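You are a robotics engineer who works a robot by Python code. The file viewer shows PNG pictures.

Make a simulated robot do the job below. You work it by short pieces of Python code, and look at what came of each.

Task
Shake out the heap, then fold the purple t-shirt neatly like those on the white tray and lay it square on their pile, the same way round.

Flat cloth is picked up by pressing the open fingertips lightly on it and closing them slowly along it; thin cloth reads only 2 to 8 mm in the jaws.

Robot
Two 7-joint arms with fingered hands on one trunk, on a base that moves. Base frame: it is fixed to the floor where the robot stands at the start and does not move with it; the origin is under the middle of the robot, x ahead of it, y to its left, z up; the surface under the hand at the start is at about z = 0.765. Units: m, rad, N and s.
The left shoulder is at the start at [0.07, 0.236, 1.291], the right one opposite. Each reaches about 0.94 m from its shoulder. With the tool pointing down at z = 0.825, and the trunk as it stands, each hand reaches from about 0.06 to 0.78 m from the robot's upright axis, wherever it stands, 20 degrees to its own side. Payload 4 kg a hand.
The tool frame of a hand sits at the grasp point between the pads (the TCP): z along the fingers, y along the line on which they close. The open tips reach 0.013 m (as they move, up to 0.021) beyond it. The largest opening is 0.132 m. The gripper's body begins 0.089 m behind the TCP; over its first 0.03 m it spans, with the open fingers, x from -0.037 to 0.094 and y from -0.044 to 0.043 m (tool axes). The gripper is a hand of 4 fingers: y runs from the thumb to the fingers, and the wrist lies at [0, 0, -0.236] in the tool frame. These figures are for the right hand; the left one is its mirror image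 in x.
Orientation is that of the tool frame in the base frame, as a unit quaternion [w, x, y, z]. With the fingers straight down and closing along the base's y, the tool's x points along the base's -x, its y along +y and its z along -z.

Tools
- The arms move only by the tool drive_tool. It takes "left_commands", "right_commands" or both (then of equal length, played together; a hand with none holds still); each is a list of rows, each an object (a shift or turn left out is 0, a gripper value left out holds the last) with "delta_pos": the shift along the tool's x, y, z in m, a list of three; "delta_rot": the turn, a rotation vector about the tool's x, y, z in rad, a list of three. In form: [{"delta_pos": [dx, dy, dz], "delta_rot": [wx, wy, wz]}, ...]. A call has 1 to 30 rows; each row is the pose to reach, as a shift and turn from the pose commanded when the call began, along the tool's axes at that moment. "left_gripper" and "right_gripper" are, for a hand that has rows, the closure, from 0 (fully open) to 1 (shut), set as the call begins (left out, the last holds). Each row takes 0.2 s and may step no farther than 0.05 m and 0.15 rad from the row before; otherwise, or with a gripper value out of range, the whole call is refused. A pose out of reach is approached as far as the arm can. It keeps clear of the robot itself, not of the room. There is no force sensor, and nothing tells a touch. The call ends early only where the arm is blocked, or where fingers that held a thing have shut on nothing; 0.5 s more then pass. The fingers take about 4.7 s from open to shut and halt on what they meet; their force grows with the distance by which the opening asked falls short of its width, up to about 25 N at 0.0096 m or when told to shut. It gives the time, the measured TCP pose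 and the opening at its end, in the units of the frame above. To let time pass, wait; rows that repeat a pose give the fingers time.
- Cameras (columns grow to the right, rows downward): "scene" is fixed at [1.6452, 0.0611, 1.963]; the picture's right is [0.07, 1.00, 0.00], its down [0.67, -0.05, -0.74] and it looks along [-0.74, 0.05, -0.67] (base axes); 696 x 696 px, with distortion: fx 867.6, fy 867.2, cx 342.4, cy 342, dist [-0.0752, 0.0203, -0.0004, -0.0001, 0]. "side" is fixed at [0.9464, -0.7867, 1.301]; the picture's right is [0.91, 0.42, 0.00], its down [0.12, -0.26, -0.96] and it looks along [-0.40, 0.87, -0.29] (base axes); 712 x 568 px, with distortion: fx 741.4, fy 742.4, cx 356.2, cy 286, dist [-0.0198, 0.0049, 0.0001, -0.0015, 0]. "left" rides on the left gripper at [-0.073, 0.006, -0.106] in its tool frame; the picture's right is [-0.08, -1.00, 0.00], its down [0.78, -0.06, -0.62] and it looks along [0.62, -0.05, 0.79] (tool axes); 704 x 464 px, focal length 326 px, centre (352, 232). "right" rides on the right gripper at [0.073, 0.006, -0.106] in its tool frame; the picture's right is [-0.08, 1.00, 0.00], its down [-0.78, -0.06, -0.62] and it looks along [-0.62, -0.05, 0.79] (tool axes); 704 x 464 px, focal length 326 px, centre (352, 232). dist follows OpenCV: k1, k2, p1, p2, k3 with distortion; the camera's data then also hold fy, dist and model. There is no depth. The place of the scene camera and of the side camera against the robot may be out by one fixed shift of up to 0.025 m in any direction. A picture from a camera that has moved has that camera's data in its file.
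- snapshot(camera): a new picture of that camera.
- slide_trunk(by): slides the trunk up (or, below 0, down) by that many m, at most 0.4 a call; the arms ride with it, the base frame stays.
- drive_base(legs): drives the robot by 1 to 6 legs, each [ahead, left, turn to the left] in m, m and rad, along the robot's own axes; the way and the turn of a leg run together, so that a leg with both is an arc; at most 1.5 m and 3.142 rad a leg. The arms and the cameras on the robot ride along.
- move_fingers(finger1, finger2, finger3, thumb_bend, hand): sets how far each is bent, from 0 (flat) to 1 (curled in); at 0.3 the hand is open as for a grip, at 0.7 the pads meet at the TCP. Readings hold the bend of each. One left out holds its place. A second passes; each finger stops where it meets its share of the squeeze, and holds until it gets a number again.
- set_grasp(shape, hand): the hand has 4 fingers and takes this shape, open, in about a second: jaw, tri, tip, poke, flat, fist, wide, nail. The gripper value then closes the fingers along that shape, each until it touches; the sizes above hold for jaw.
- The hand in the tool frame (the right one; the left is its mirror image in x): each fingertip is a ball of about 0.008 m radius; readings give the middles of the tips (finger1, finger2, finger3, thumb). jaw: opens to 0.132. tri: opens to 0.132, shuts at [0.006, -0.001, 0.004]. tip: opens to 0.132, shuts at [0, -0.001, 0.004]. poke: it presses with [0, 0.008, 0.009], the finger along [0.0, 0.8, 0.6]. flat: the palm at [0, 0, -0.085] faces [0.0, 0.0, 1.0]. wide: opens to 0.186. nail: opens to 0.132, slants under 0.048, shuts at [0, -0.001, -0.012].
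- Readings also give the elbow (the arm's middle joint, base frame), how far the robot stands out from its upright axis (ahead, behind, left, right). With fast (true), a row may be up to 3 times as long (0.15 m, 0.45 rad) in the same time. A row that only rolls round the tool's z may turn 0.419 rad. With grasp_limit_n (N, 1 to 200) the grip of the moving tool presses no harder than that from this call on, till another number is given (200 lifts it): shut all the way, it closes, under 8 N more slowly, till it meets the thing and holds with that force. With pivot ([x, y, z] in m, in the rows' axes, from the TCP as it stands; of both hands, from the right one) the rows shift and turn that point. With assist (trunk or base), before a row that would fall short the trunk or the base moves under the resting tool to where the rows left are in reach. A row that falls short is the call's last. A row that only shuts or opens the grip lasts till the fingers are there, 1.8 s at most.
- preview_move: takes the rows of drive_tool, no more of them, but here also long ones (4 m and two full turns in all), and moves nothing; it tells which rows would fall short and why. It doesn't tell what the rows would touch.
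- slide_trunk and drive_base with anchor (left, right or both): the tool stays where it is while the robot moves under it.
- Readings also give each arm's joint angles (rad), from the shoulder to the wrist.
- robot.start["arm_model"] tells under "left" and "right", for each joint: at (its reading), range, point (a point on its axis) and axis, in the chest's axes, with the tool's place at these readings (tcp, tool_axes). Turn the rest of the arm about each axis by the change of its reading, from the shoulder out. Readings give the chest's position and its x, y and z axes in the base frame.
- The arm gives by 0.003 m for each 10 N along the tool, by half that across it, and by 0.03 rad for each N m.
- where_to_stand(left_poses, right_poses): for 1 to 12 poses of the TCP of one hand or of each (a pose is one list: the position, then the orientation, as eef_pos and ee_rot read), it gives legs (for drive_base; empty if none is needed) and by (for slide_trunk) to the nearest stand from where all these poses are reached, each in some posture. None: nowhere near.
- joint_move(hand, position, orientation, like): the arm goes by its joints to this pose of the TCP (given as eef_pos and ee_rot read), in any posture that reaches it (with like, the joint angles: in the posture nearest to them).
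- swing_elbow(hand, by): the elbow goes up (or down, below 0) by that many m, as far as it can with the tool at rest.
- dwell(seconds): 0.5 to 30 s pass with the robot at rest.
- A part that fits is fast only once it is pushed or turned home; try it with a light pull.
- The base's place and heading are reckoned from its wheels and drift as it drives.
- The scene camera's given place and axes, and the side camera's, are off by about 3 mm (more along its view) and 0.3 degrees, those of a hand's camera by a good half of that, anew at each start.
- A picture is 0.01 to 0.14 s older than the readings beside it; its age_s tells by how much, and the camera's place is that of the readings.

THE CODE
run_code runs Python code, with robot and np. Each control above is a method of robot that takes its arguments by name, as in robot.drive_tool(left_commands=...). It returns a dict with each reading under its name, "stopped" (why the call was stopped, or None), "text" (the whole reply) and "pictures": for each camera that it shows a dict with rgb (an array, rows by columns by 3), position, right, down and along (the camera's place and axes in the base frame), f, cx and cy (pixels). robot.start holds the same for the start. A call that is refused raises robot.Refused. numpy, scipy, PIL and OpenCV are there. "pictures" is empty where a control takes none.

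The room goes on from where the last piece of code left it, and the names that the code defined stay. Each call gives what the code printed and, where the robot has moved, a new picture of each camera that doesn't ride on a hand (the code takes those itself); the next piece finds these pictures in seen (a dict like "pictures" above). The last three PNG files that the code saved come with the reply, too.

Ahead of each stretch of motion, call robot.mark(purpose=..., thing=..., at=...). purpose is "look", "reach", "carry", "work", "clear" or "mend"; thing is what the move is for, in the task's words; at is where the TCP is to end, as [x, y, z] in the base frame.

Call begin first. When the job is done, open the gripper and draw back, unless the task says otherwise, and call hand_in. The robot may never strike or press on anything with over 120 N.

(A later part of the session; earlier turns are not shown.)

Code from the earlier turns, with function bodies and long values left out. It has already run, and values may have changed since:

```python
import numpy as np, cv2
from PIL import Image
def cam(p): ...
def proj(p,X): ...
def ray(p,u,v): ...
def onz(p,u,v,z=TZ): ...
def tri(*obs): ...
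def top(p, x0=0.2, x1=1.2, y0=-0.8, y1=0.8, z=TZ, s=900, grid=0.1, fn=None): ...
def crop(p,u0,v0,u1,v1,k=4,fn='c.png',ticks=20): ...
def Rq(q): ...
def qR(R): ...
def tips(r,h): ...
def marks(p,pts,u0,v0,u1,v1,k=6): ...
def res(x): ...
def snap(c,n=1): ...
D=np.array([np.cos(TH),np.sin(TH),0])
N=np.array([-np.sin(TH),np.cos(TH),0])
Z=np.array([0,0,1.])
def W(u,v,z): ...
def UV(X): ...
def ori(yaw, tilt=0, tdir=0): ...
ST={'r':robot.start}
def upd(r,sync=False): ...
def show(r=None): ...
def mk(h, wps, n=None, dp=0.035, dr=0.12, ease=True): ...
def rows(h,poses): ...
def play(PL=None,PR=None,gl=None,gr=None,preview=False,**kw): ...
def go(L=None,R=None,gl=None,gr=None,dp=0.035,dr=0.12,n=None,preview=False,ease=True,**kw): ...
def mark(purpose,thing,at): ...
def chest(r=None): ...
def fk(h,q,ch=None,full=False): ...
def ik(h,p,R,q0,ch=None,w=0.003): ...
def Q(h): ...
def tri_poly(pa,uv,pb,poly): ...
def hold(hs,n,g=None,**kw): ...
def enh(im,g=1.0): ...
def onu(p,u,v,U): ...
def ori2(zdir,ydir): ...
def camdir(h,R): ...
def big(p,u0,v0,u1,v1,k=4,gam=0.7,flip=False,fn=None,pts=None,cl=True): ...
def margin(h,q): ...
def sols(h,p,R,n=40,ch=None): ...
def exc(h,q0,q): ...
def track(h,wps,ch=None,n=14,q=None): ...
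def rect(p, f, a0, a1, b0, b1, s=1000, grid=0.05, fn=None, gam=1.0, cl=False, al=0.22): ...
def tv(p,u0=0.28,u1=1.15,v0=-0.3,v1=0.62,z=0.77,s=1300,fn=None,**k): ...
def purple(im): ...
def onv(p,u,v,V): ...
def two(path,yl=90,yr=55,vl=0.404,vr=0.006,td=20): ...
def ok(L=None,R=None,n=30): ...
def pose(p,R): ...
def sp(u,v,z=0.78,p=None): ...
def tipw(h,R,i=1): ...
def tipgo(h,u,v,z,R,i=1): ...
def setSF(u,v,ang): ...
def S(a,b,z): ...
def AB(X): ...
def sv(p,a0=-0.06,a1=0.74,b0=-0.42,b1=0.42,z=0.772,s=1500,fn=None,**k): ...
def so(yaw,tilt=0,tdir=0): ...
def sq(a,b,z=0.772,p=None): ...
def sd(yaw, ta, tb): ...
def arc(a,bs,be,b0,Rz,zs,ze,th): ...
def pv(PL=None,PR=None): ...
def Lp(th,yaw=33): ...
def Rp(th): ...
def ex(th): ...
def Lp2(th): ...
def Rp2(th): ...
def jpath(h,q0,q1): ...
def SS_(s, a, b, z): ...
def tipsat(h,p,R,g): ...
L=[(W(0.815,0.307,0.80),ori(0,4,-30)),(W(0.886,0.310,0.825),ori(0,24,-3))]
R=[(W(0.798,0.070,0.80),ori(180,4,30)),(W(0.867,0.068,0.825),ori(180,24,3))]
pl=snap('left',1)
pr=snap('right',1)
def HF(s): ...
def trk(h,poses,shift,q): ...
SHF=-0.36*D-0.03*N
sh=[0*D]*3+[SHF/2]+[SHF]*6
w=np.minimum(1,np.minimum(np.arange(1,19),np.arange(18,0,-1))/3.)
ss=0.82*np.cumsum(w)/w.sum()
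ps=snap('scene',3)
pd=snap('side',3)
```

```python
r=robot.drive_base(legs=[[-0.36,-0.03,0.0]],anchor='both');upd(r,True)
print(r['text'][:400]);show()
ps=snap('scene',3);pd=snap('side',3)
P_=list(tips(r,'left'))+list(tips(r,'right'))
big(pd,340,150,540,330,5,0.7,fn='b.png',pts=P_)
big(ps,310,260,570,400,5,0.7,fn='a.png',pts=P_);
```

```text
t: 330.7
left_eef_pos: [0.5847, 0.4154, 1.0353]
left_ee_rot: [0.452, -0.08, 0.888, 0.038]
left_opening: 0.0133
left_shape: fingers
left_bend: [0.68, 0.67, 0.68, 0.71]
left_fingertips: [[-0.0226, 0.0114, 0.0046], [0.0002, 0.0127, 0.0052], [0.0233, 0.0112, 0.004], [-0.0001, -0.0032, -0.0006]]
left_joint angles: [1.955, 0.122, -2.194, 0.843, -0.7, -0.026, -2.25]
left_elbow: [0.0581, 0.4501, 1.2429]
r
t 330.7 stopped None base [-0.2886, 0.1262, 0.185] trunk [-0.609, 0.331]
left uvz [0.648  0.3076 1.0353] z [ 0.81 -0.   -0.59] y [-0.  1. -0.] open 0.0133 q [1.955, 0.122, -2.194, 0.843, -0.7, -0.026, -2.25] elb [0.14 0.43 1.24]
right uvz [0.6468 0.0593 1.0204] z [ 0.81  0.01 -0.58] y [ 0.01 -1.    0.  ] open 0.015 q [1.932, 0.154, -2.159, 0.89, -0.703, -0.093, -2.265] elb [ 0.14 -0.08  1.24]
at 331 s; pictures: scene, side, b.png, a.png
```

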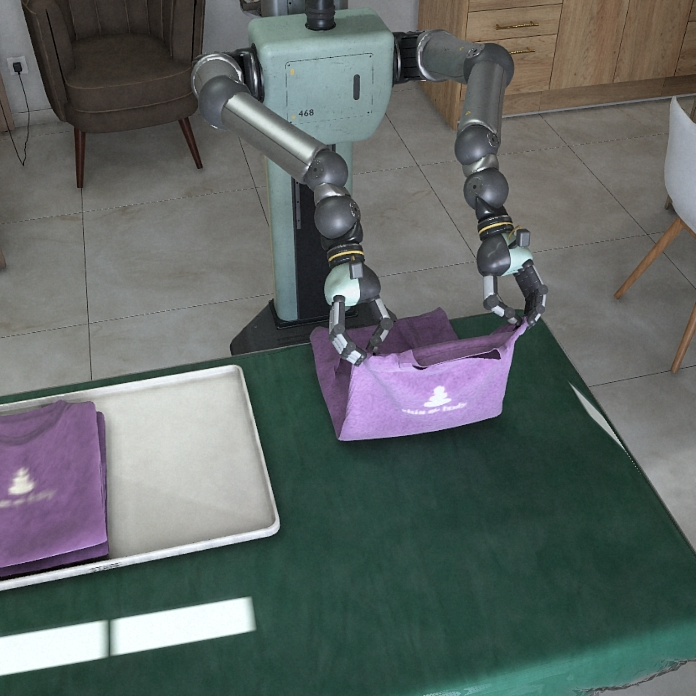

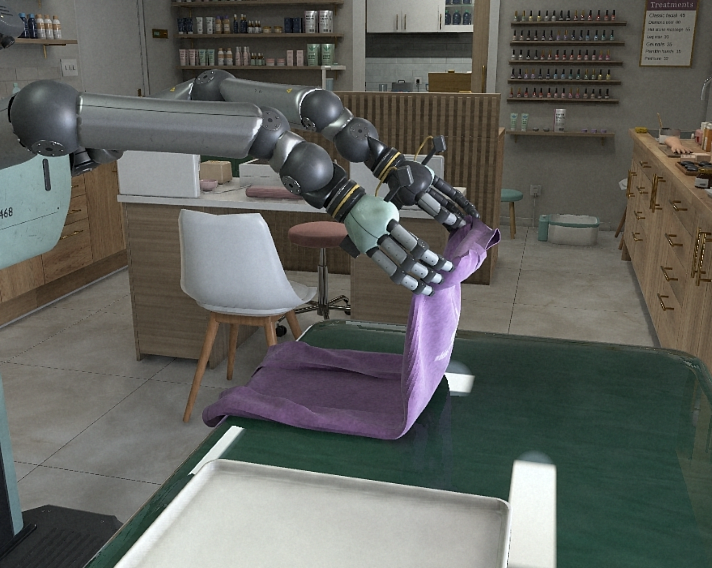

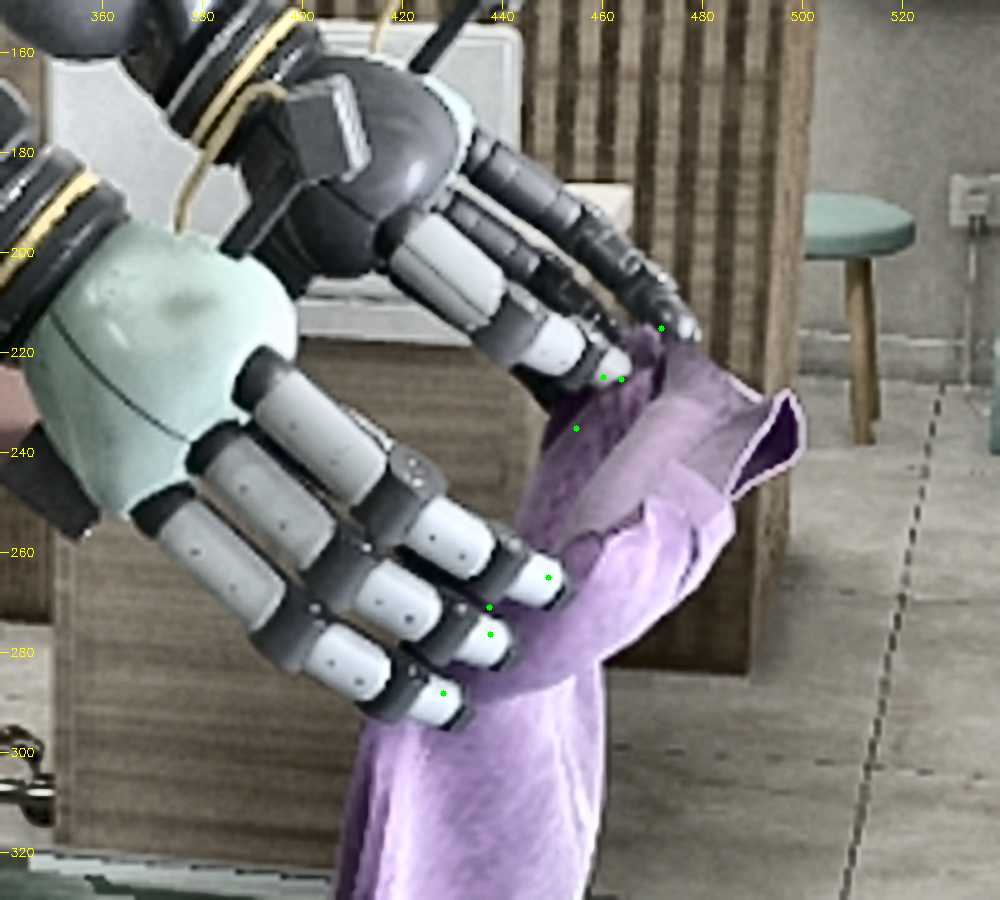

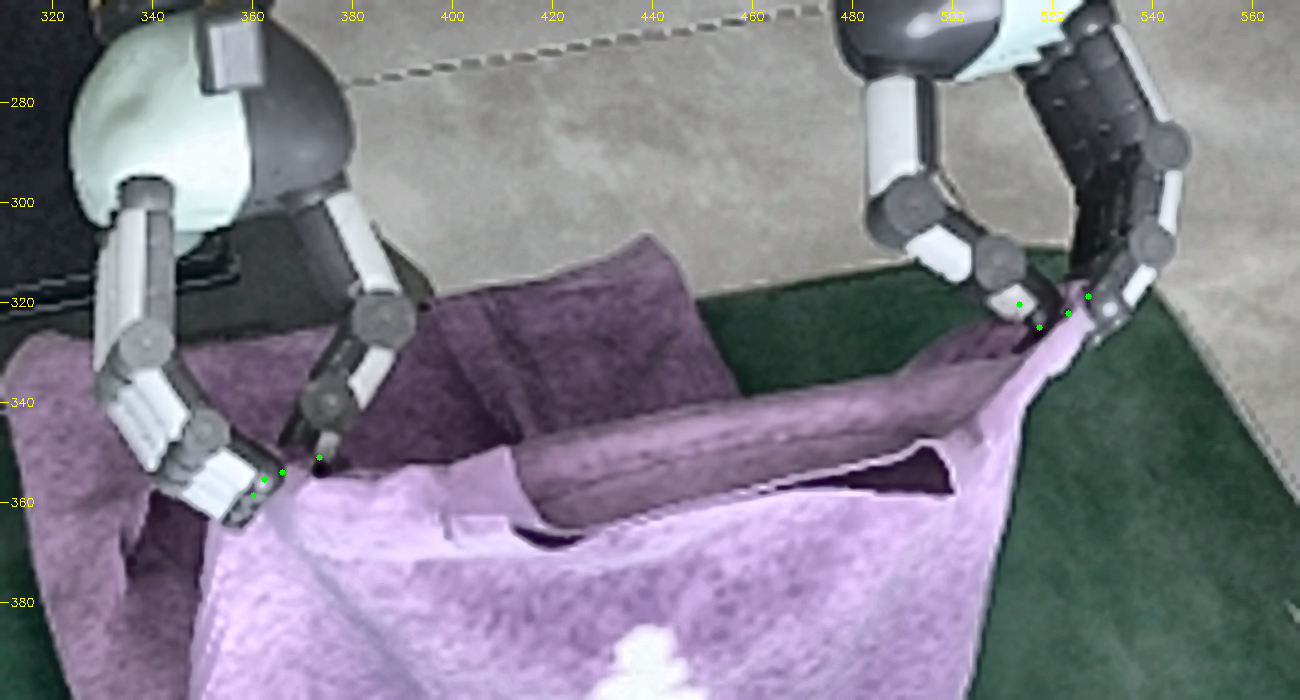

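```python
def HF(s):
    u=np.interp(s,[0.82,1,2],[0.648,0.585,0.30])
    zl=np.interp(s,[0.82,0.93,1,1.1,1.8,2],[1.035,1.054,1.057,1.045,0.853,0.812])
    du=np.interp(s,[0.82,1.5,2],[-0.001,0.004,0.016]);dz=np.interp(s,[0.82,1.5,2],[-0.015,-0.014,0])
    vm=np.interp(s,[0.82,1,2],[0.183,0.177,0.174]);hw=0.124
    t=np.interp(s,[0.82,1.25,2],[54,85,95])
    return (W(u,vm+hw,zl),ori(0,t,0)),(W(u+du,vm-hw,zl+dz),ori(180,t,0))
ss=np.linspace(0.86,2,28)
pv([HF(s)[0] for s in ss],[HF(s)[1] for s in ss])
# elbow-down postures at the end
for h,i in (('left',0),('right',1)):
  for dz in (0,-0.1):
    c0,Rc=chest();seen_=[]
    for k_ in range(14):
        q0=np.array([np.random.uniform(0,1.6),np.random.uniform(0,1),np.random.uniform(-2,0.5),1.8,0,0,np.random.uniform(-2,2)])
        q,e,er=ik(h,*HF(2)[i],q0,(c0+Z*dz,Rc))
        if e<0.001 and er<0.01: seen_.append(np.r_[q,UV(fk(h,q,(c0+Z*dz,Rc),True)[2][3])])
    a=np.array(seen_);print(h,dz);print(a[np.argsort(a[:,-1])][::3].round(2))
```

```text
left hand would fall short: row 28 (row 28: joint 3, 6 at its end (1 is at the shoulder); short by 0.005 m and 0.0 rad; another posture of the arm reaches the last pose; with assist the robot looks for a place from which the rows are in reach)
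right hand would fall short: row 16, 17, 18, 19, 20, 21, 22, 23, 24, 25, 26, 27, 28 (row 16: joint 3, 7 at its end (1 is at the shoulder); short by 0.017 m and 0.017 rad; another posture of the arm reaches the last pose; with assist the robot looks for a place from which the rows are in reach)
left fingertips at the last pose, as now bent (base frame): [[0.244, 0.358, 0.836], [0.246, 0.359, 0.813], [0.247, 0.357, 0.79], [0.243, 0.342, 0.812]]
right fingertips at the last pose, as now bent (base frame): [[0.308, 0.092, 0.835], [0.31, 0.092, 0.812], [0.312, 0.092, 0.789], [0.302, 0.11, 0.812]]
left 0
[[-0.25  0.14 -0.54  1.96  0.54  0.01  1.51 -0.25  0.44  0.79]
 [-0.29  0.09 -0.48  1.97  0.47  0.02  1.47 -0.26  0.43  0.79]
 [-0.33 -0.01 -0.38  1.97  0.33  0.04  1.42 -0.28  0.4   0.79]
 [-0.4  -0.22 -0.19  1.98  0.06  0.06  1.29 -0.29  0.33  0.81]]
left -0.1
[[-0.23  0.09 -0.53  2.22  0.53 -0.24  1.33 -0.25  0.43  0.69]
 [-0.28 -0.01 -0.45  2.22  0.42 -0.23  1.3  -0.26  0.39  0.69]
 [-0.06  0.31 -0.77  2.2   0.84 -0.3   1.43 -0.19  0.5   0.69]
 [ 0.15  0.47 -1.04  2.19  1.11 -0.36  1.5  -0.13  0.55  0.71]]
right 0
[[-0.25  0.11 -0.48  1.95  0.49  0.    1.51 -0.25 -0.08  0.79]
 [-0.3  -0.02 -0.35  1.95  0.32  0.03  1.43 -0.26 -0.04  0.79]
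 [-0.37 -0.33 -0.06  1.96 -0.08  0.05  1.24 -0.28  0.05  0.81]
 [-0.37 -0.34 -0.06  1.96 -0.09  0.05  1.23 -0.28  0.06  0.81]]
right -0.1
[[-0.19  0.11 -0.51  2.19  0.55 -0.26  1.36 -0.23 -0.08  0.68]
 [-0.24  0.   -0.42  2.2   0.42 -0.24  1.32 -0.24 -0.05  0.69]
 [-0.29 -0.13 -0.32  2.2   0.27 -0.23  1.27 -0.26 -0.01  0.69]
 [-0.34 -0.31 -0.2   2.2   0.07 -0.22  1.19 -0.27  0.05  0.71]
 [ 0.47  0.6  -1.38  2.13  1.41 -0.49  1.61 -0.04 -0.23  0.76]]
at 332 s; pictures: scene, side
```

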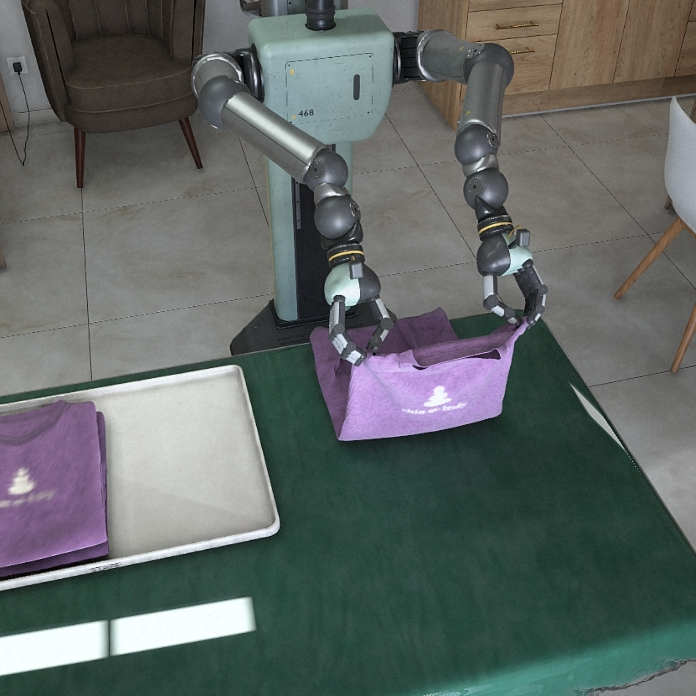

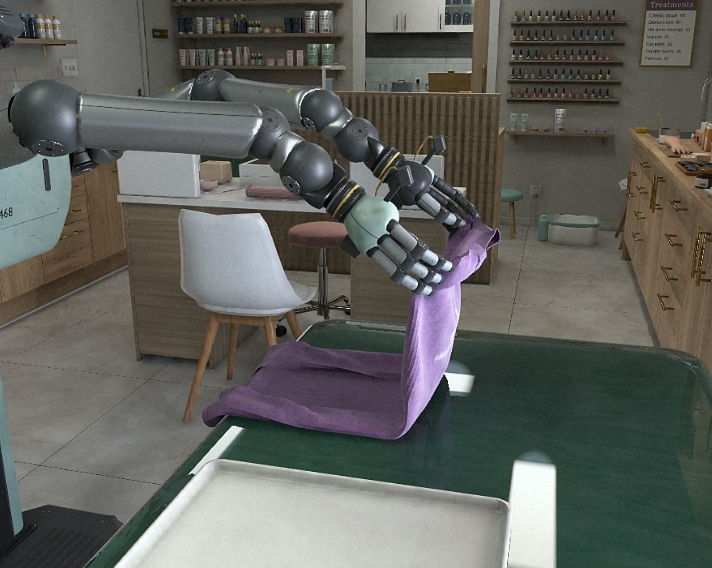

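```python
ss=[0.9,1,1.15,1.15,1.15,1.3,1.5,1.75,2]
for dz in (-0.2,-0.28):
  sh=[0*D]*3+[Z*dz/2]+[Z*dz]*5
  for i,h in enumerate(['left','right']):
    P_=[HF(s)[i] for s in ss]
    P_+=[(P_[-1][0]-D*0.06,P_[-1][1]),(P_[-1][0]-D*0.06-Z*0.02,ori(45 if i==0 else 135,90,0)),(P_[-1][0]-Z*0.03,ori(90,90,0))]
    print(dz,h);print(trk(h,P_,sh+[Z*dz]*3,np.array(ST['r'][h+'_joint angles'])))
ss=np.linspace(0.84,1.15,10)
pv([HF(s)[0] for s in ss],[HF(s)[1] for s in ss])
```

```text
-0.2 left
[[ 2.02  0.23 -2.19  1.13 -0.66 -0.24 -2.17  0.    0.    0.13  0.47  1.26]
 [ 2.08  0.32 -2.21  1.4  -0.62 -0.49 -2.1   0.    0.    0.11  0.5   1.28]
 [ 2.07  0.37 -2.31  1.66 -0.46 -0.86 -2.06  0.    0.    0.11  0.52  1.27]
 [ 2.22  0.4  -2.21  1.65 -0.63 -0.7  -2.04  0.    0.    0.08  0.53  1.21]
 [ 2.34  0.39 -2.13  1.54 -0.74 -0.52 -2.06  0.    0.    0.06  0.52  1.15]
 [ 2.32  0.45 -2.18  1.81 -0.7  -0.85 -1.97  0.    0.    0.06  0.54  1.14]
 [ 2.25  0.49 -2.16  2.04 -0.85 -1.11 -1.8   0.    0.    0.07  0.55  1.12]
 [ 1.88  0.67 -1.95  2.26 -0.74 -1.53 -2.1   0.01  0.    0.09  0.61  1.01]
 [ 1.75  0.61 -2.07  2.4  -0.73 -1.87 -2.03  0.    0.    0.1   0.59  0.97]
 [ 1.98  0.4  -2.43  2.45 -0.21 -1.95 -2.17  3.45  0.    0.12  0.53  1.04]
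 [ 1.39  0.67 -1.74  2.45 -0.91 -1.95 -1.34  2.93  0.01  0.09  0.61  0.87]
 [ 1.53  0.67 -1.84  2.38 -0.94 -1.83 -0.43  0.01  0.    0.1   0.61  0.91]]
-0.2 right
[[ 1.99  0.25 -2.16  1.15 -0.67 -0.29 -2.19  0.    0.    0.13 -0.12  1.25]
 [ 2.04  0.36 -2.18  1.42 -0.62 -0.53 -2.12  0.    0.    0.12 -0.15  1.27]
 [ 2.04  0.4  -2.3   1.67 -0.45 -0.89 -2.1   0.    0.    0.12 -0.17  1.26]
 [ 2.18  0.43 -2.19  1.66 -0.63 -0.75 -2.06  0.    0.    0.09 -0.18  1.2 ]
 [ 2.31  0.43 -2.11  1.57 -0.76 -0.57 -2.07  0.    0.    0.07 -0.18  1.14]
 [ 2.29  0.49 -2.17  1.83 -0.7  -0.89 -1.99  0.    0.    0.07 -0.2   1.12]
 [ 2.2   0.53 -2.15  2.04 -0.82 -1.15 -1.86  0.    0.    0.08 -0.21  1.1 ]
 [ 1.93  0.65 -2.03  2.24 -0.75 -1.52 -2.03  0.01  0.    0.09 -0.25  1.02]
 [ 1.8   0.62 -2.12  2.37 -0.72 -1.83 -1.99  0.    0.    0.11 -0.24  0.98]
 [ 1.85  0.55 -2.25  2.45 -0.49 -1.95 -2.11  2.5   0.    0.12 -0.22  0.99]
 [ 1.11  0.71 -1.4   2.45 -1.22 -1.95 -1.3   1.99  0.01  0.07 -0.26  0.81]
 [ 1.27  0.69 -1.52  2.33 -1.32 -1.85 -0.3   0.01  0.    0.09 -0.25  0.85]]
-0.28 left
[[ 2.02  0.23 -2.19  1.13 -0.66 -0.24 -2.17  0.    0.    0.13  0.47  1.26]
 [ 2.08  0.32 -2.21  1.4  -0.62 -0.49 -2.1   0.    0.    0.11  0.5   1.28]
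 [ 2.07  0.37 -2.31  1.66 -0.46 -0.86 -2.06  0.    0.    0.11  0.52  1.27]
 [ 2.27  0.4  -2.17  1.62 -0.68 -0.63 -2.04  0.    0.    0.07  0.53  1.19]
 [ 2.42  0.35 -2.08  1.4  -0.8  -0.36 -2.11  0.    0.    0.04  0.51  1.09]
 [ 2.43  0.45 -2.12  1.73 -0.77 -0.68 -1.99  0.    0.    0.03  0.54  1.08]
 [ 2.42  0.49 -2.13  2.   -0.91 -0.91 -1.78  0.    0.    0.03  0.55  1.08]
 [ 2.46  0.18 -2.32  2.25 -1.41 -1.08 -0.89  0.02  0.    0.04  0.45  1.11]
 [ 2.69 -0.34 -2.51  2.45 -1.41 -0.85 -0.22  2.26  0.11 -0.03  0.28  1.13]
 [ 2.73 -0.34 -2.41  2.45 -1.41 -0.73 -0.25  6.43  0.14 -0.04  0.28  1.13]
 [ 2.67 -0.34 -2.4   2.45 -1.41 -0.72  0.53  5.95  0.12 -0.03  0.28  1.12]
 [ 2.62 -0.34 -2.51  2.45 -1.41 -0.85  1.35  1.86  0.09 -0.01  0.28  1.11]]
-0.28 right
[[ 1.99  0.25 -2.16  1.15 -0.67 -0.29 -2.19  0.    0.    0.13 -0.12  1.25]
 [ 2.04  0.36 -2.18  1.42 -0.62 -0.53 -2.12  0.    0.    0.12 -0.15  1.27]
 [ 2.04  0.4  -2.3   1.67 -0.45 -0.89 -2.1   0.    0.    0.12 -0.17  1.26]
 [ 2.24  0.43 -2.16  1.64 -0.69 -0.67 -2.05  0.    0.    0.08 -0.18  1.18]
 [ 2.39  0.39 -2.06  1.44 -0.82 -0.41 -2.12  0.    0.    0.05 -0.16  1.08]
 [ 2.39  0.48 -2.1   1.75 -0.79 -0.72 -2.    0.    0.    0.04 -0.19  1.07]
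 [ 2.37  0.52 -2.11  2.01 -0.92 -0.96 -1.8   0.    0.    0.05 -0.21  1.06]
 [ 2.43  0.22 -2.33  2.23 -1.41 -1.11 -0.92  0.02  0.    0.05 -0.11  1.1 ]
 [ 2.68 -0.34 -2.51  2.43 -1.41 -0.81 -0.24  2.52  0.12 -0.02  0.08  1.13]
 [ 2.7  -0.34 -2.48  2.45 -1.41 -0.79 -0.23  5.72  0.13 -0.03  0.08  1.13]
 [ 2.65 -0.34 -2.47  2.45 -1.41 -0.77  0.55  5.24  0.1  -0.01  0.08  1.12]
 [ 2.59 -0.27 -2.51  2.42 -1.41 -0.86  1.26  2.07  0.1   0.01  0.05  1.12]]
every row is in reach
left fingertips at the last pose, as now bent (base frame): [[0.489, 0.404, 1.053], [0.484, 0.404, 1.03], [0.479, 0.401, 1.008], [0.481, 0.387, 1.032]]
right fingertips at the last pose, as now bent (base frame): [[0.539, 0.136, 1.038], [0.533, 0.134, 1.016], [0.528, 0.133, 0.993], [0.526, 0.152, 1.017]]
at 332 s; pictures: scene, side
```

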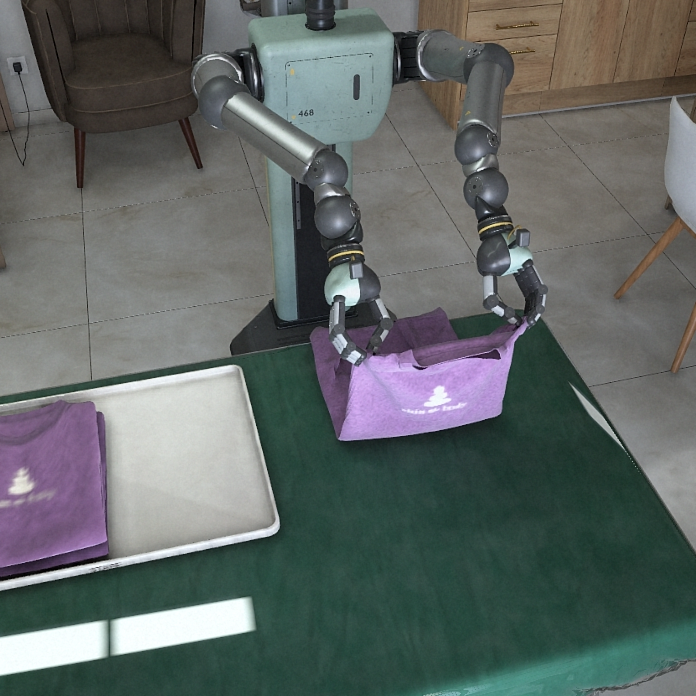

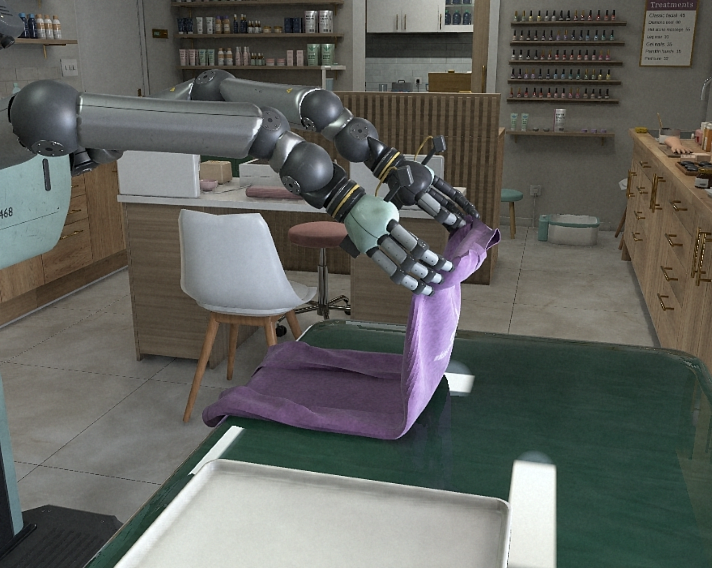

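```python
ss=[0.9,1,1.25,1.5,1.5,1.5,1.75,2]
for du,dz in ((-0.22,0),(-0.22,-0.12)):
  SHF=D*du+Z*dz
  sh=[0*D]*4+[SHF/2]+[SHF]*3
  for i,h in enumerate(['left']):
    P_=[HF(s)[i] for s in ss]
    P_+=[(P_[-1][0]-D*0.06,P_[-1][1]),(P_[-1][0]-D*0.06-Z*0.02,ori(45 if i==0 else 135,90,0)),(P_[-1][0]-Z*0.03,ori(90,90,0)),(P_[-1][0]-Z*0.04,ori(90,100,0))]
    print(du,dz,h);print(trk(h,P_,sh+[SHF]*4,np.array(ST['r'][h+'_joint angles'])))
ss=np.linspace(0.84,1.45,16)
pv([HF(s)[0] for s in ss],[HF(s)[1] for s in ss])
```

```text
-0.22 0 left
[[ 2.02  0.23 -2.19  1.13 -0.66 -0.24 -2.17  0.    0.    0.13  0.47  1.26]
 [ 2.08  0.32 -2.21  1.4  -0.62 -0.49 -2.1   0.    0.    0.11  0.5   1.28]
 [ 2.07  0.31 -2.47  1.77 -0.31 -1.1  -2.01  0.    0.    0.11  0.5   1.27]
 [ 1.96  0.17 -2.51  1.89 -0.79 -1.41 -1.44  0.2   0.01  0.14  0.46  1.24]
 [ 1.82  0.29 -2.51  1.52  0.16 -1.12 -2.4   0.01  0.    0.03  0.5   1.19]
 [ 1.64  0.14 -2.43  0.95  0.08 -0.78 -2.35  0.01  0.   -0.07  0.44  1.13]
 [ 1.55  0.2  -2.51  1.16  0.41 -1.04 -2.57  0.    0.   -0.07  0.47  1.1 ]
 [ 1.37  0.22 -2.51  1.18  0.85 -1.13 -2.94  1.17  0.04 -0.08  0.47  1.04]
 [ 1.46  0.25 -2.51  1.43  0.79 -1.28 -2.94  3.27  0.14 -0.08  0.48  1.07]
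 [ 1.29  0.3  -2.48  1.39  1.25 -1.13 -2.62  0.    0.   -0.1   0.5   1.01]
 [ 1.11  0.35 -2.08  1.16  0.96 -0.84 -1.81  0.01  0.   -0.12  0.51  0.97]
 [ 1.    0.2  -2.16  0.83  1.14 -0.77 -1.77  0.    0.   -0.13  0.46  0.93]]
-0.22 -0.12 left
[[ 2.02  0.23 -2.19  1.13 -0.66 -0.24 -2.17  0.    0.    0.13  0.47  1.26]
 [ 2.08  0.32 -2.21  1.4  -0.62 -0.49 -2.1   0.    0.    0.11  0.5   1.28]
 [ 2.07  0.31 -2.47  1.77 -0.31 -1.1  -2.01  0.    0.    0.11  0.5   1.27]
 [ 1.96  0.17 -2.51  1.89 -0.79 -1.41 -1.44  0.2   0.01  0.14  0.46  1.24]
 [ 1.98  0.28 -2.51  1.6  -0.1  -1.08 -2.16  0.01  0.    0.02  0.49  1.18]
 [ 1.91  0.17 -2.44  1.11 -0.14 -0.72 -2.19  0.    0.   -0.08  0.45  1.1 ]
 [ 1.87  0.24 -2.51  1.41  0.08 -1.04 -2.31  0.    0.   -0.08  0.48  1.09]
 [ 1.69  0.33 -2.51  1.54  0.74 -1.22 -2.94  0.46  0.02 -0.08  0.51  1.02]
 [ 1.77  0.36 -2.51  1.77  0.69 -1.36 -2.94  1.88  0.1  -0.08  0.52  1.05]
 [ 1.61  0.39 -2.5   1.72  1.18 -1.25 -2.64  0.    0.   -0.08  0.53  1.  ]
 [ 1.35  0.49 -2.06  1.51  0.86 -0.99 -1.87  0.01  0.   -0.11  0.55  0.93]
 [ 1.26  0.37 -2.17  1.3   1.18 -0.91 -1.98  0.    0.   -0.1   0.52  0.89]]
every row is in reach
left fingertips at the last pose, as now bent (base frame): [[0.401, 0.387, 0.972], [0.4, 0.388, 0.949], [0.399, 0.386, 0.926], [0.397, 0.371, 0.949]]
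right fingertips at the last pose, as now bent (base frame): [[0.453, 0.12, 0.958], [0.452, 0.118, 0.935], [0.451, 0.118, 0.912], [0.444, 0.136, 0.935]]
at 332 s; pictures: scene, side
```

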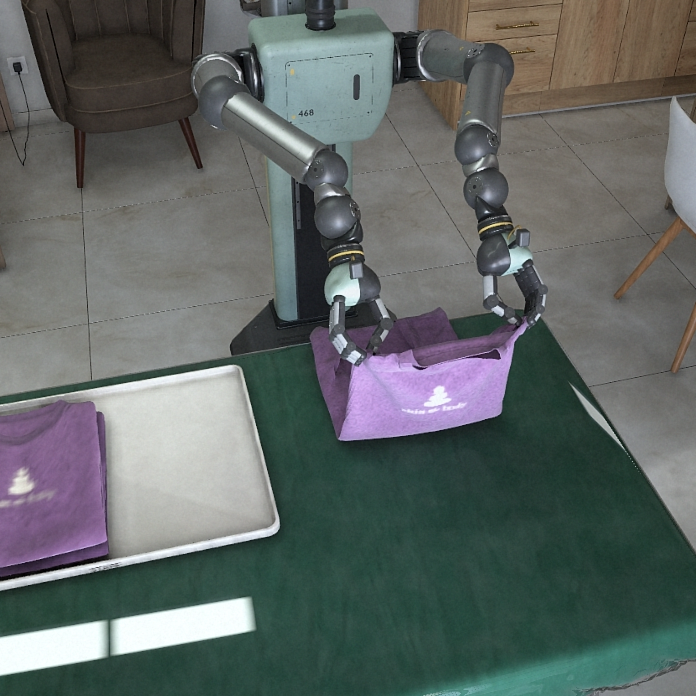

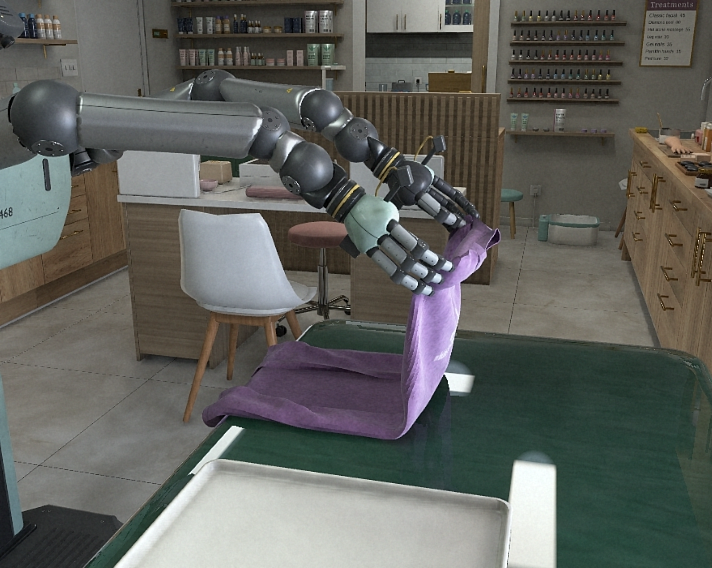

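```python
w=np.minimum(1,np.minimum(np.arange(1,15),np.arange(14,0,-1))/3.);ss=0.82+0.53*np.cumsum(w)/w.sum()
r=play([HF(s)[0] for s in ss],[HF(s)[1] for s in ss])
show()
ps=snap('scene',3);pd=snap('side',3)
big(pd,180,180,500,470,4,0.7,fn='b.png')
big(ps,280,240,560,460,4,0.7,fn='a.png');
```

```text
t 335.3 stopped None base [-0.2885, 0.1262, 0.185] trunk [-0.609, 0.331]
left uvz [0.4844 0.3003 0.9762] z [ 1.    0.   -0.07] y [-0.  1. -0.] open 0.0133 q [1.995, 0.377, -2.459, 1.861, -0.115, -1.246, -2.227] elb [0.12 0.52 1.24]
right uvz [0.4873 0.0513 0.9626] z [ 1.    0.   -0.06] y [ 0. -1. -0.] open 0.015 q [1.981, 0.377, -2.517, 1.852, -0.019, -1.267, -2.265] elb [ 0.13 -0.17  1.24]
at 336 s; pictures: scene, side, b.png, a.png
```

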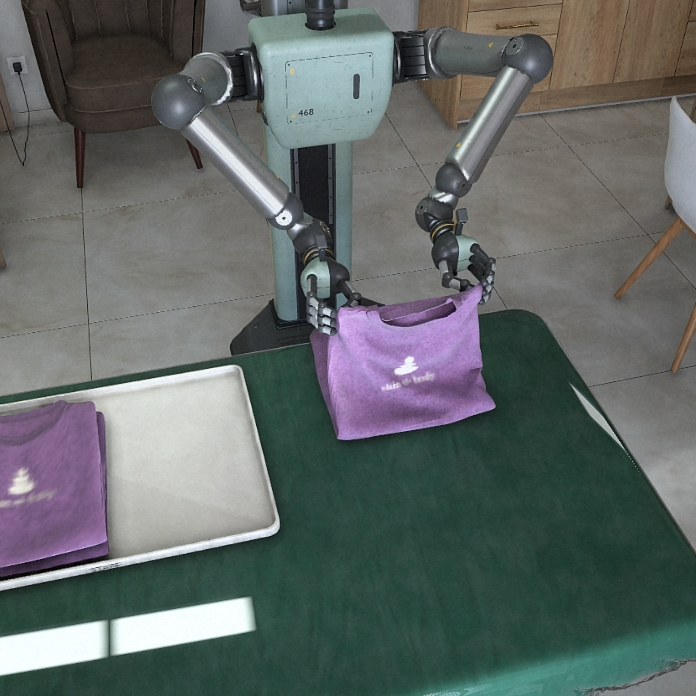

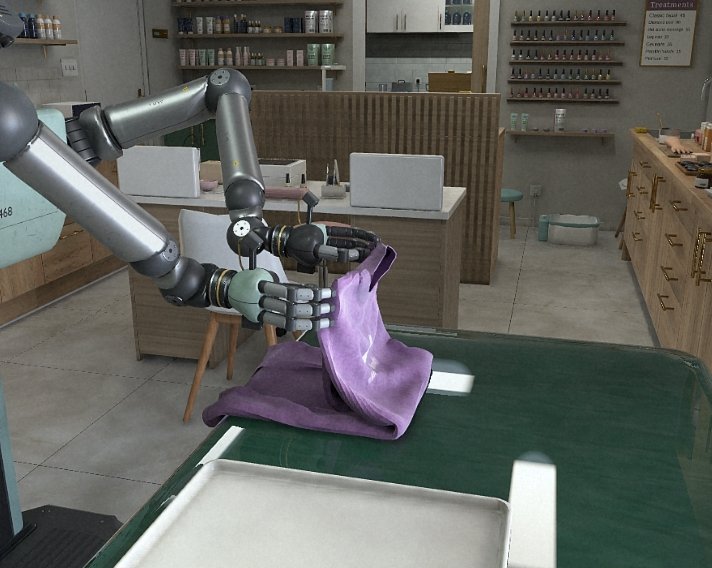

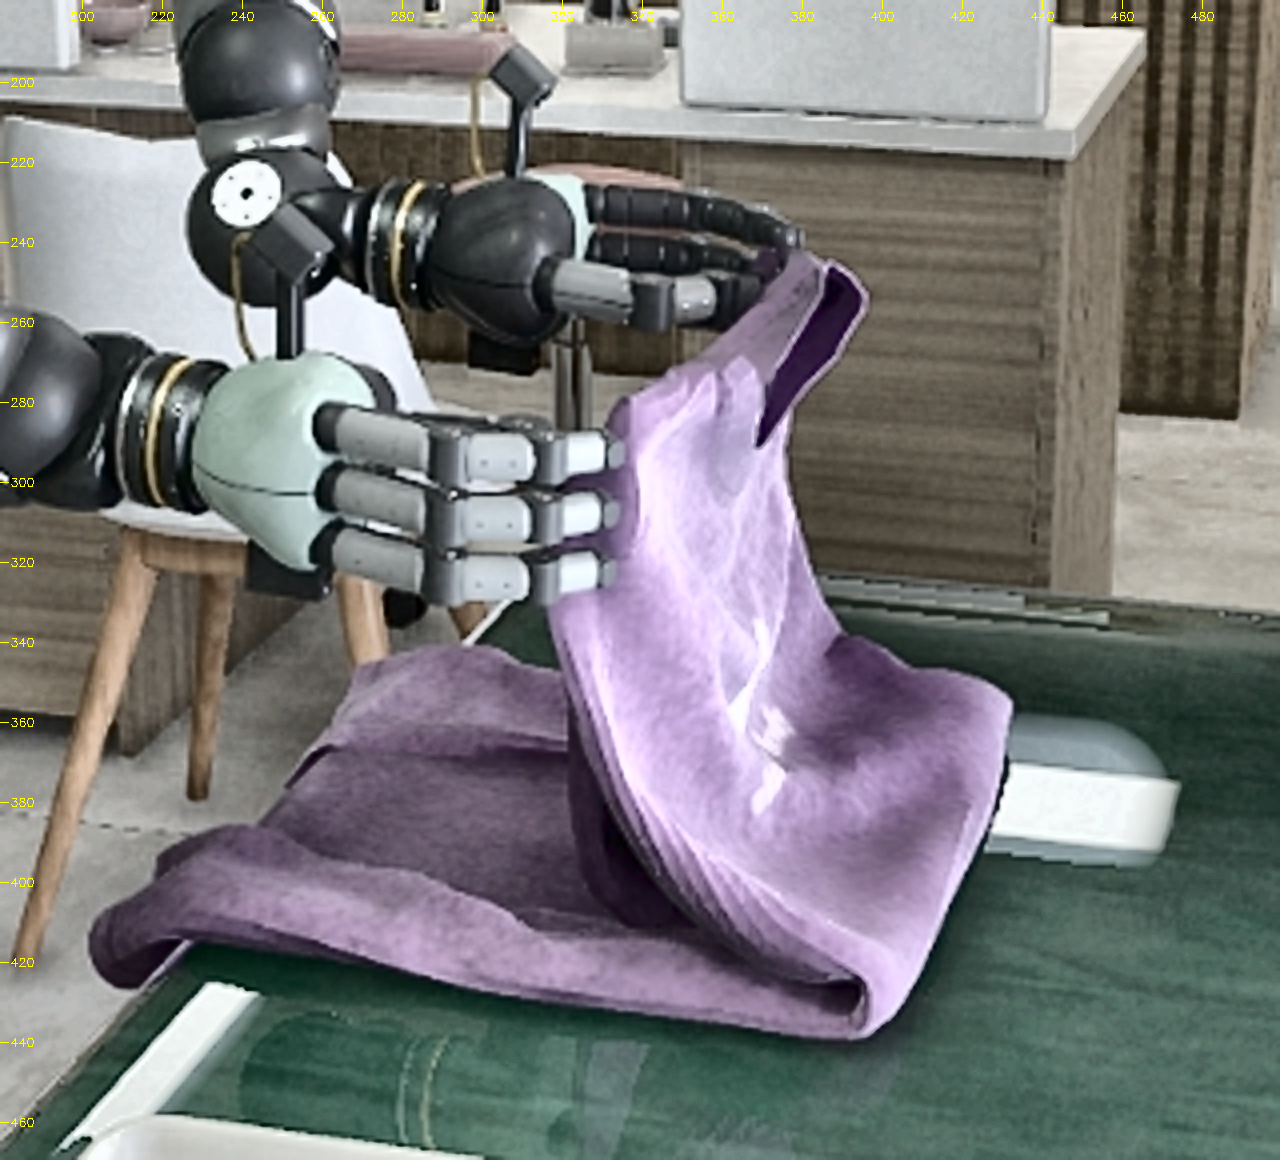

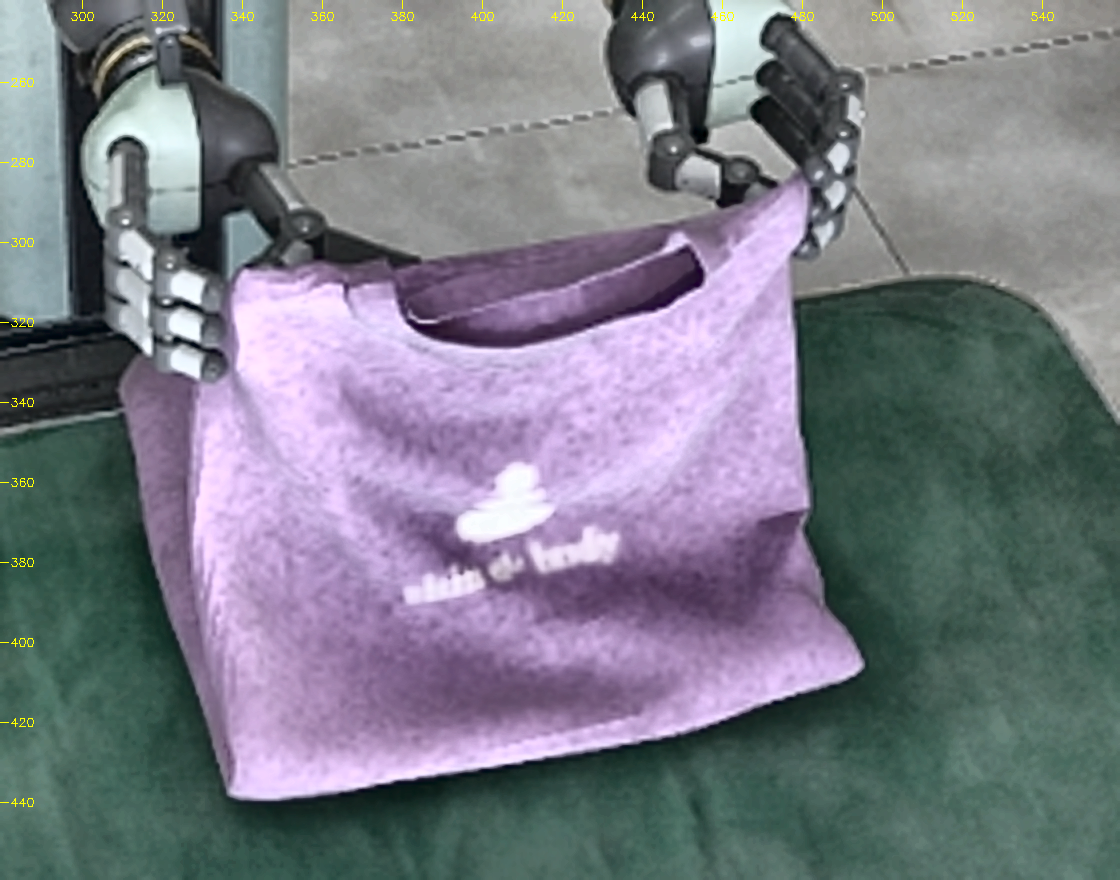

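```python
r=robot.slide_trunk(by=-0.2,anchor='both');upd(r,True);show()
r=robot.drive_base(legs=[[-0.2,0.0,0.0]],anchor='both');upd(r,True);show()
ss=np.linspace(1.37,2,20)
pv([HF(s)[0] for s in ss],[HF(s)[1] for s in ss])
ps=snap('scene',3);pd=snap('side',3);pl=snap('left',1);pr=snap('right',1)
tv(ps,0.2,0.7,-0.05,0.45,s=2000,fn='a.png',gam=0.7,z=0.778)
Image.fromarray(np.vstack([pl['rgb'],pr['rgb']])).save('c.png')
```

```text
t 338.9 stopped None base [-0.2885, 0.1262, 0.185] trunk [-0.409, 0.531]
left uvz [0.4845 0.3007 0.9779] z [ 1.    0.   -0.06] y [-0.  1.  0.] open 0.0133 q [2.094, 0.595, -1.885, 1.881, -0.778, -1.005, -2.168] elb [0.07 0.59 1.08]
right uvz [0.4878 0.0517 0.9635] z [ 1.    0.   -0.06] y [ 0. -1. -0.] open 0.015 q [2.044, 0.641, -1.869, 1.901, -0.73, -1.044, -2.232] elb [ 0.08 -0.24  1.06]
t 343.6 stopped None base [-0.4885, 0.093, 0.183] trunk [-0.411, 0.529]
left uvz [0.4841 0.3032 0.9758] z [ 1.    0.   -0.07] y [-0.  1. -0.] open 0.0133 q [1.929, 0.241, -2.053, 0.972, -0.304, -0.536, -2.496] elb [-0.07  0.47  1.04]
right uvz [0.4881 0.0556 0.9613] z [ 1.    0.01 -0.07] y [ 0.01 -1.   -0.  ] open 0.015 q [1.901, 0.274, -2.042, 0.997, -0.274, -0.569, -2.527] elb [-0.06 -0.12  1.03]
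every row is in reach
left fingertips at the last pose, as now bent (base frame): [[0.245, 0.358, 0.836], [0.247, 0.359, 0.813], [0.248, 0.357, 0.79], [0.244, 0.342, 0.812]]
right fingertips at the last pose, as now bent (base frame): [[0.309, 0.093, 0.835], [0.31, 0.092, 0.812], [0.312, 0.092, 0.79], [0.303, 0.11, 0.812]]
at 344 s; pictures: scene, side, a.png, c.png
```

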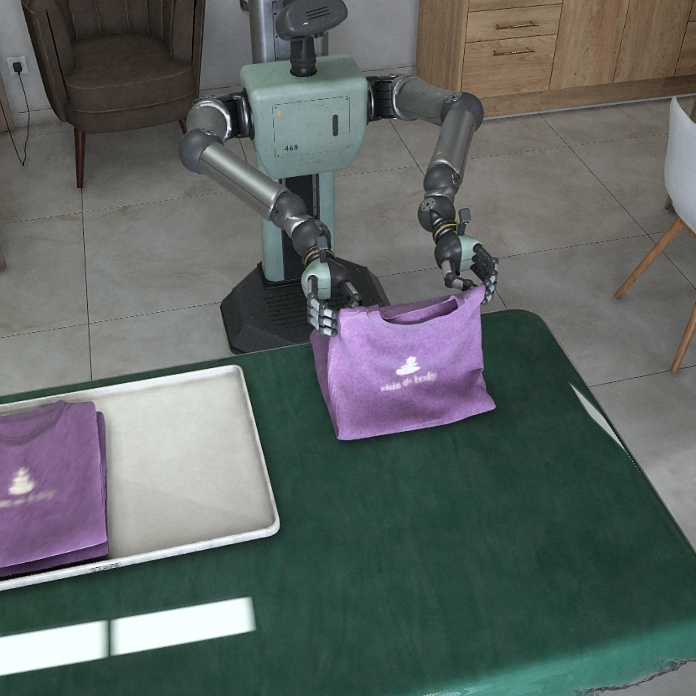

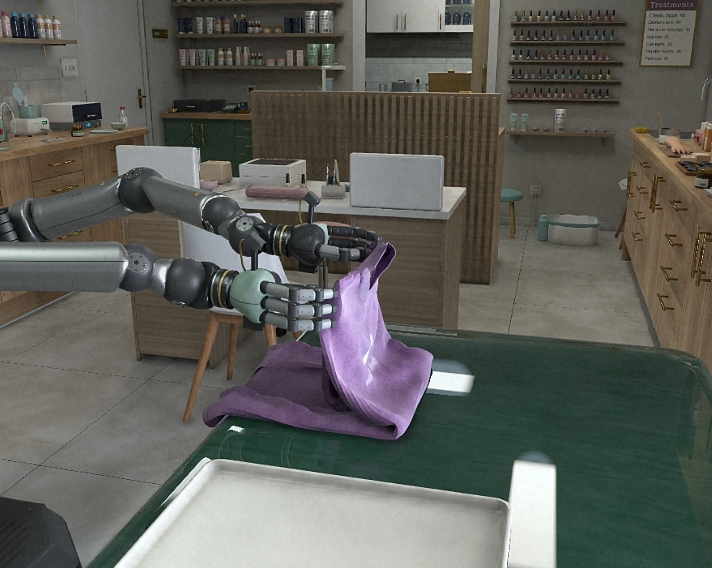

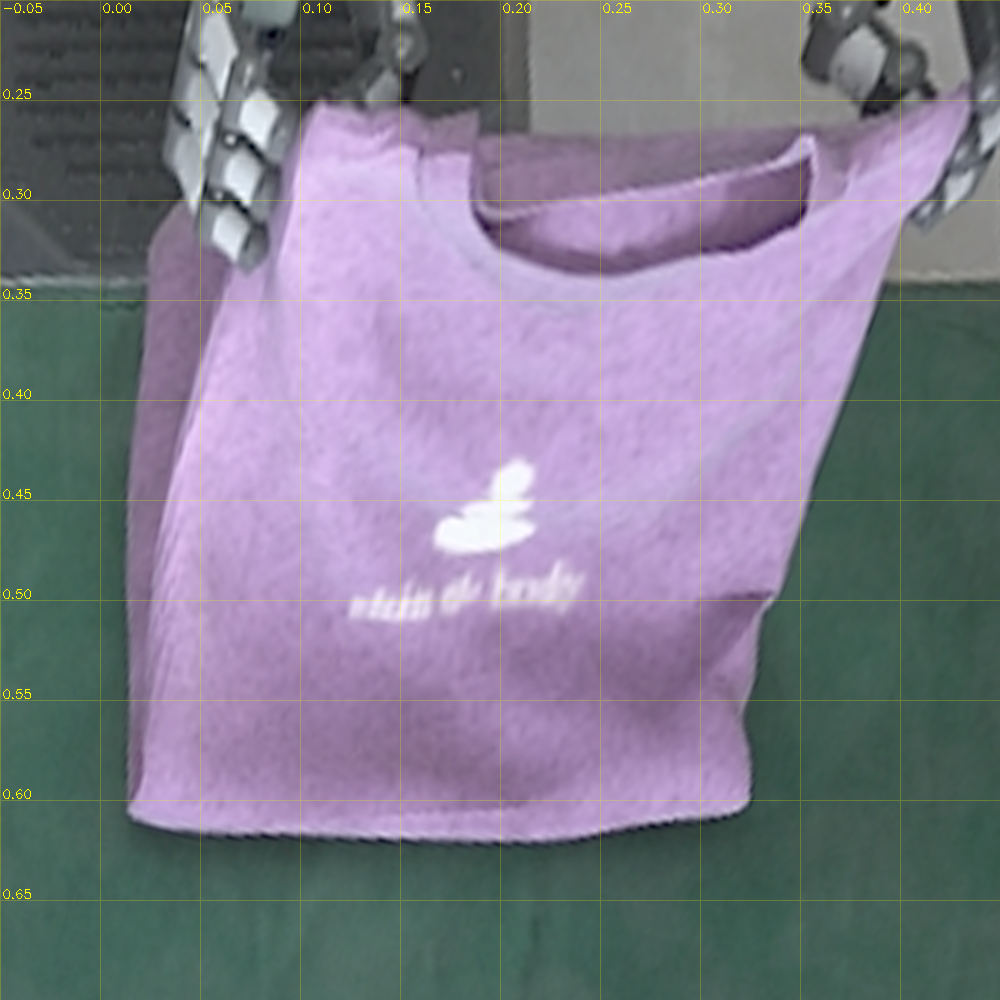

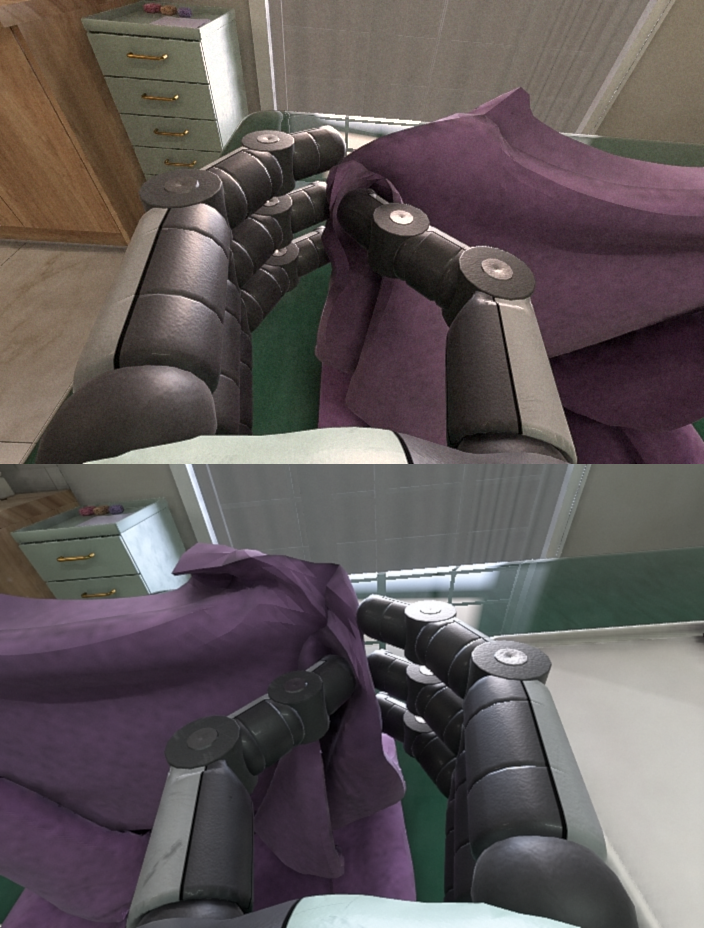

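```python
def two_(u,z,du,dz,t,vm=0.175,hw=0.124): return (W(u,vm+hw,z),ori(0,t,0)),(W(u+du,vm-hw,z+dz),ori(180,t,0))
wp=[two_(0.497,1.02,0.002,-0.016,90),two_(0.497,1.05,0,-0.02,93),two_(0.47,1.005,0.003,-0.018,96),two_(0.425,0.955,0.004,-0.016,98)]
wq=[two_(0.367,0.888,0.007,-0.012,100),two_(0.32,0.83,0.014,-0.006,102),two_(0.30,0.812,0.018,0,104)]
L=[x[0] for x in wp];R=[x[1] for x in wp]
if ok(L+[x[0] for x in wq],R+[x[1] for x in wq]):
    r=go(L,R,dp=0.018)
show()
ps=snap('scene',3);pd=snap('side',3);pl=snap('left',1);pr=snap('right',1)
tv(ps,0.2,0.7,-0.05,0.45,s=2000,fn='a.png',gam=0.7,z=0.778)
big(pd,180,200,480,470,4,0.7,fn='b.png')
Image.fromarray(np.vstack([pl['rgb'],pr['rgb']])).save('c.png')
```

```text
left hand would fall short: row 28, 29, 30 (row 28: joint 3, 7 at its end (1 is at the shoulder); short by 0.015 m and 0.017 rad; another posture of the arm reaches the l | right hand would fall short: row 28, 29, 30 (row 28: joint 3, 7 at its end (1 is at the shoulder); short by 0.01 m and 0.017 rad; another posture of the arm reaches the l
t 343.6 stopped None base [-0.4885, 0.093, 0.183] trunk [-0.411, 0.529]
left uvz [0.4841 0.3032 0.9758] z [ 1.    0.   -0.07] y [-0.  1. -0.] open 0.0133 q [1.929, 0.241, -2.053, 0.972, -0.304, -0.536, -2.496] elb [-0.07  0.47  1.04]
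right uvz [0.4881 0.0556 0.9613] z [ 1.    0.01 -0.07] y [ 0.01 -1.   -0.  ] open 0.015 q [1.901, 0.274, -2.042, 0.997, -0.274, -0.569, -2.527] elb [-0.06 -0.12  1.03]
at 344 s; pictures: scene, side, a.png, b.png, c.png
```

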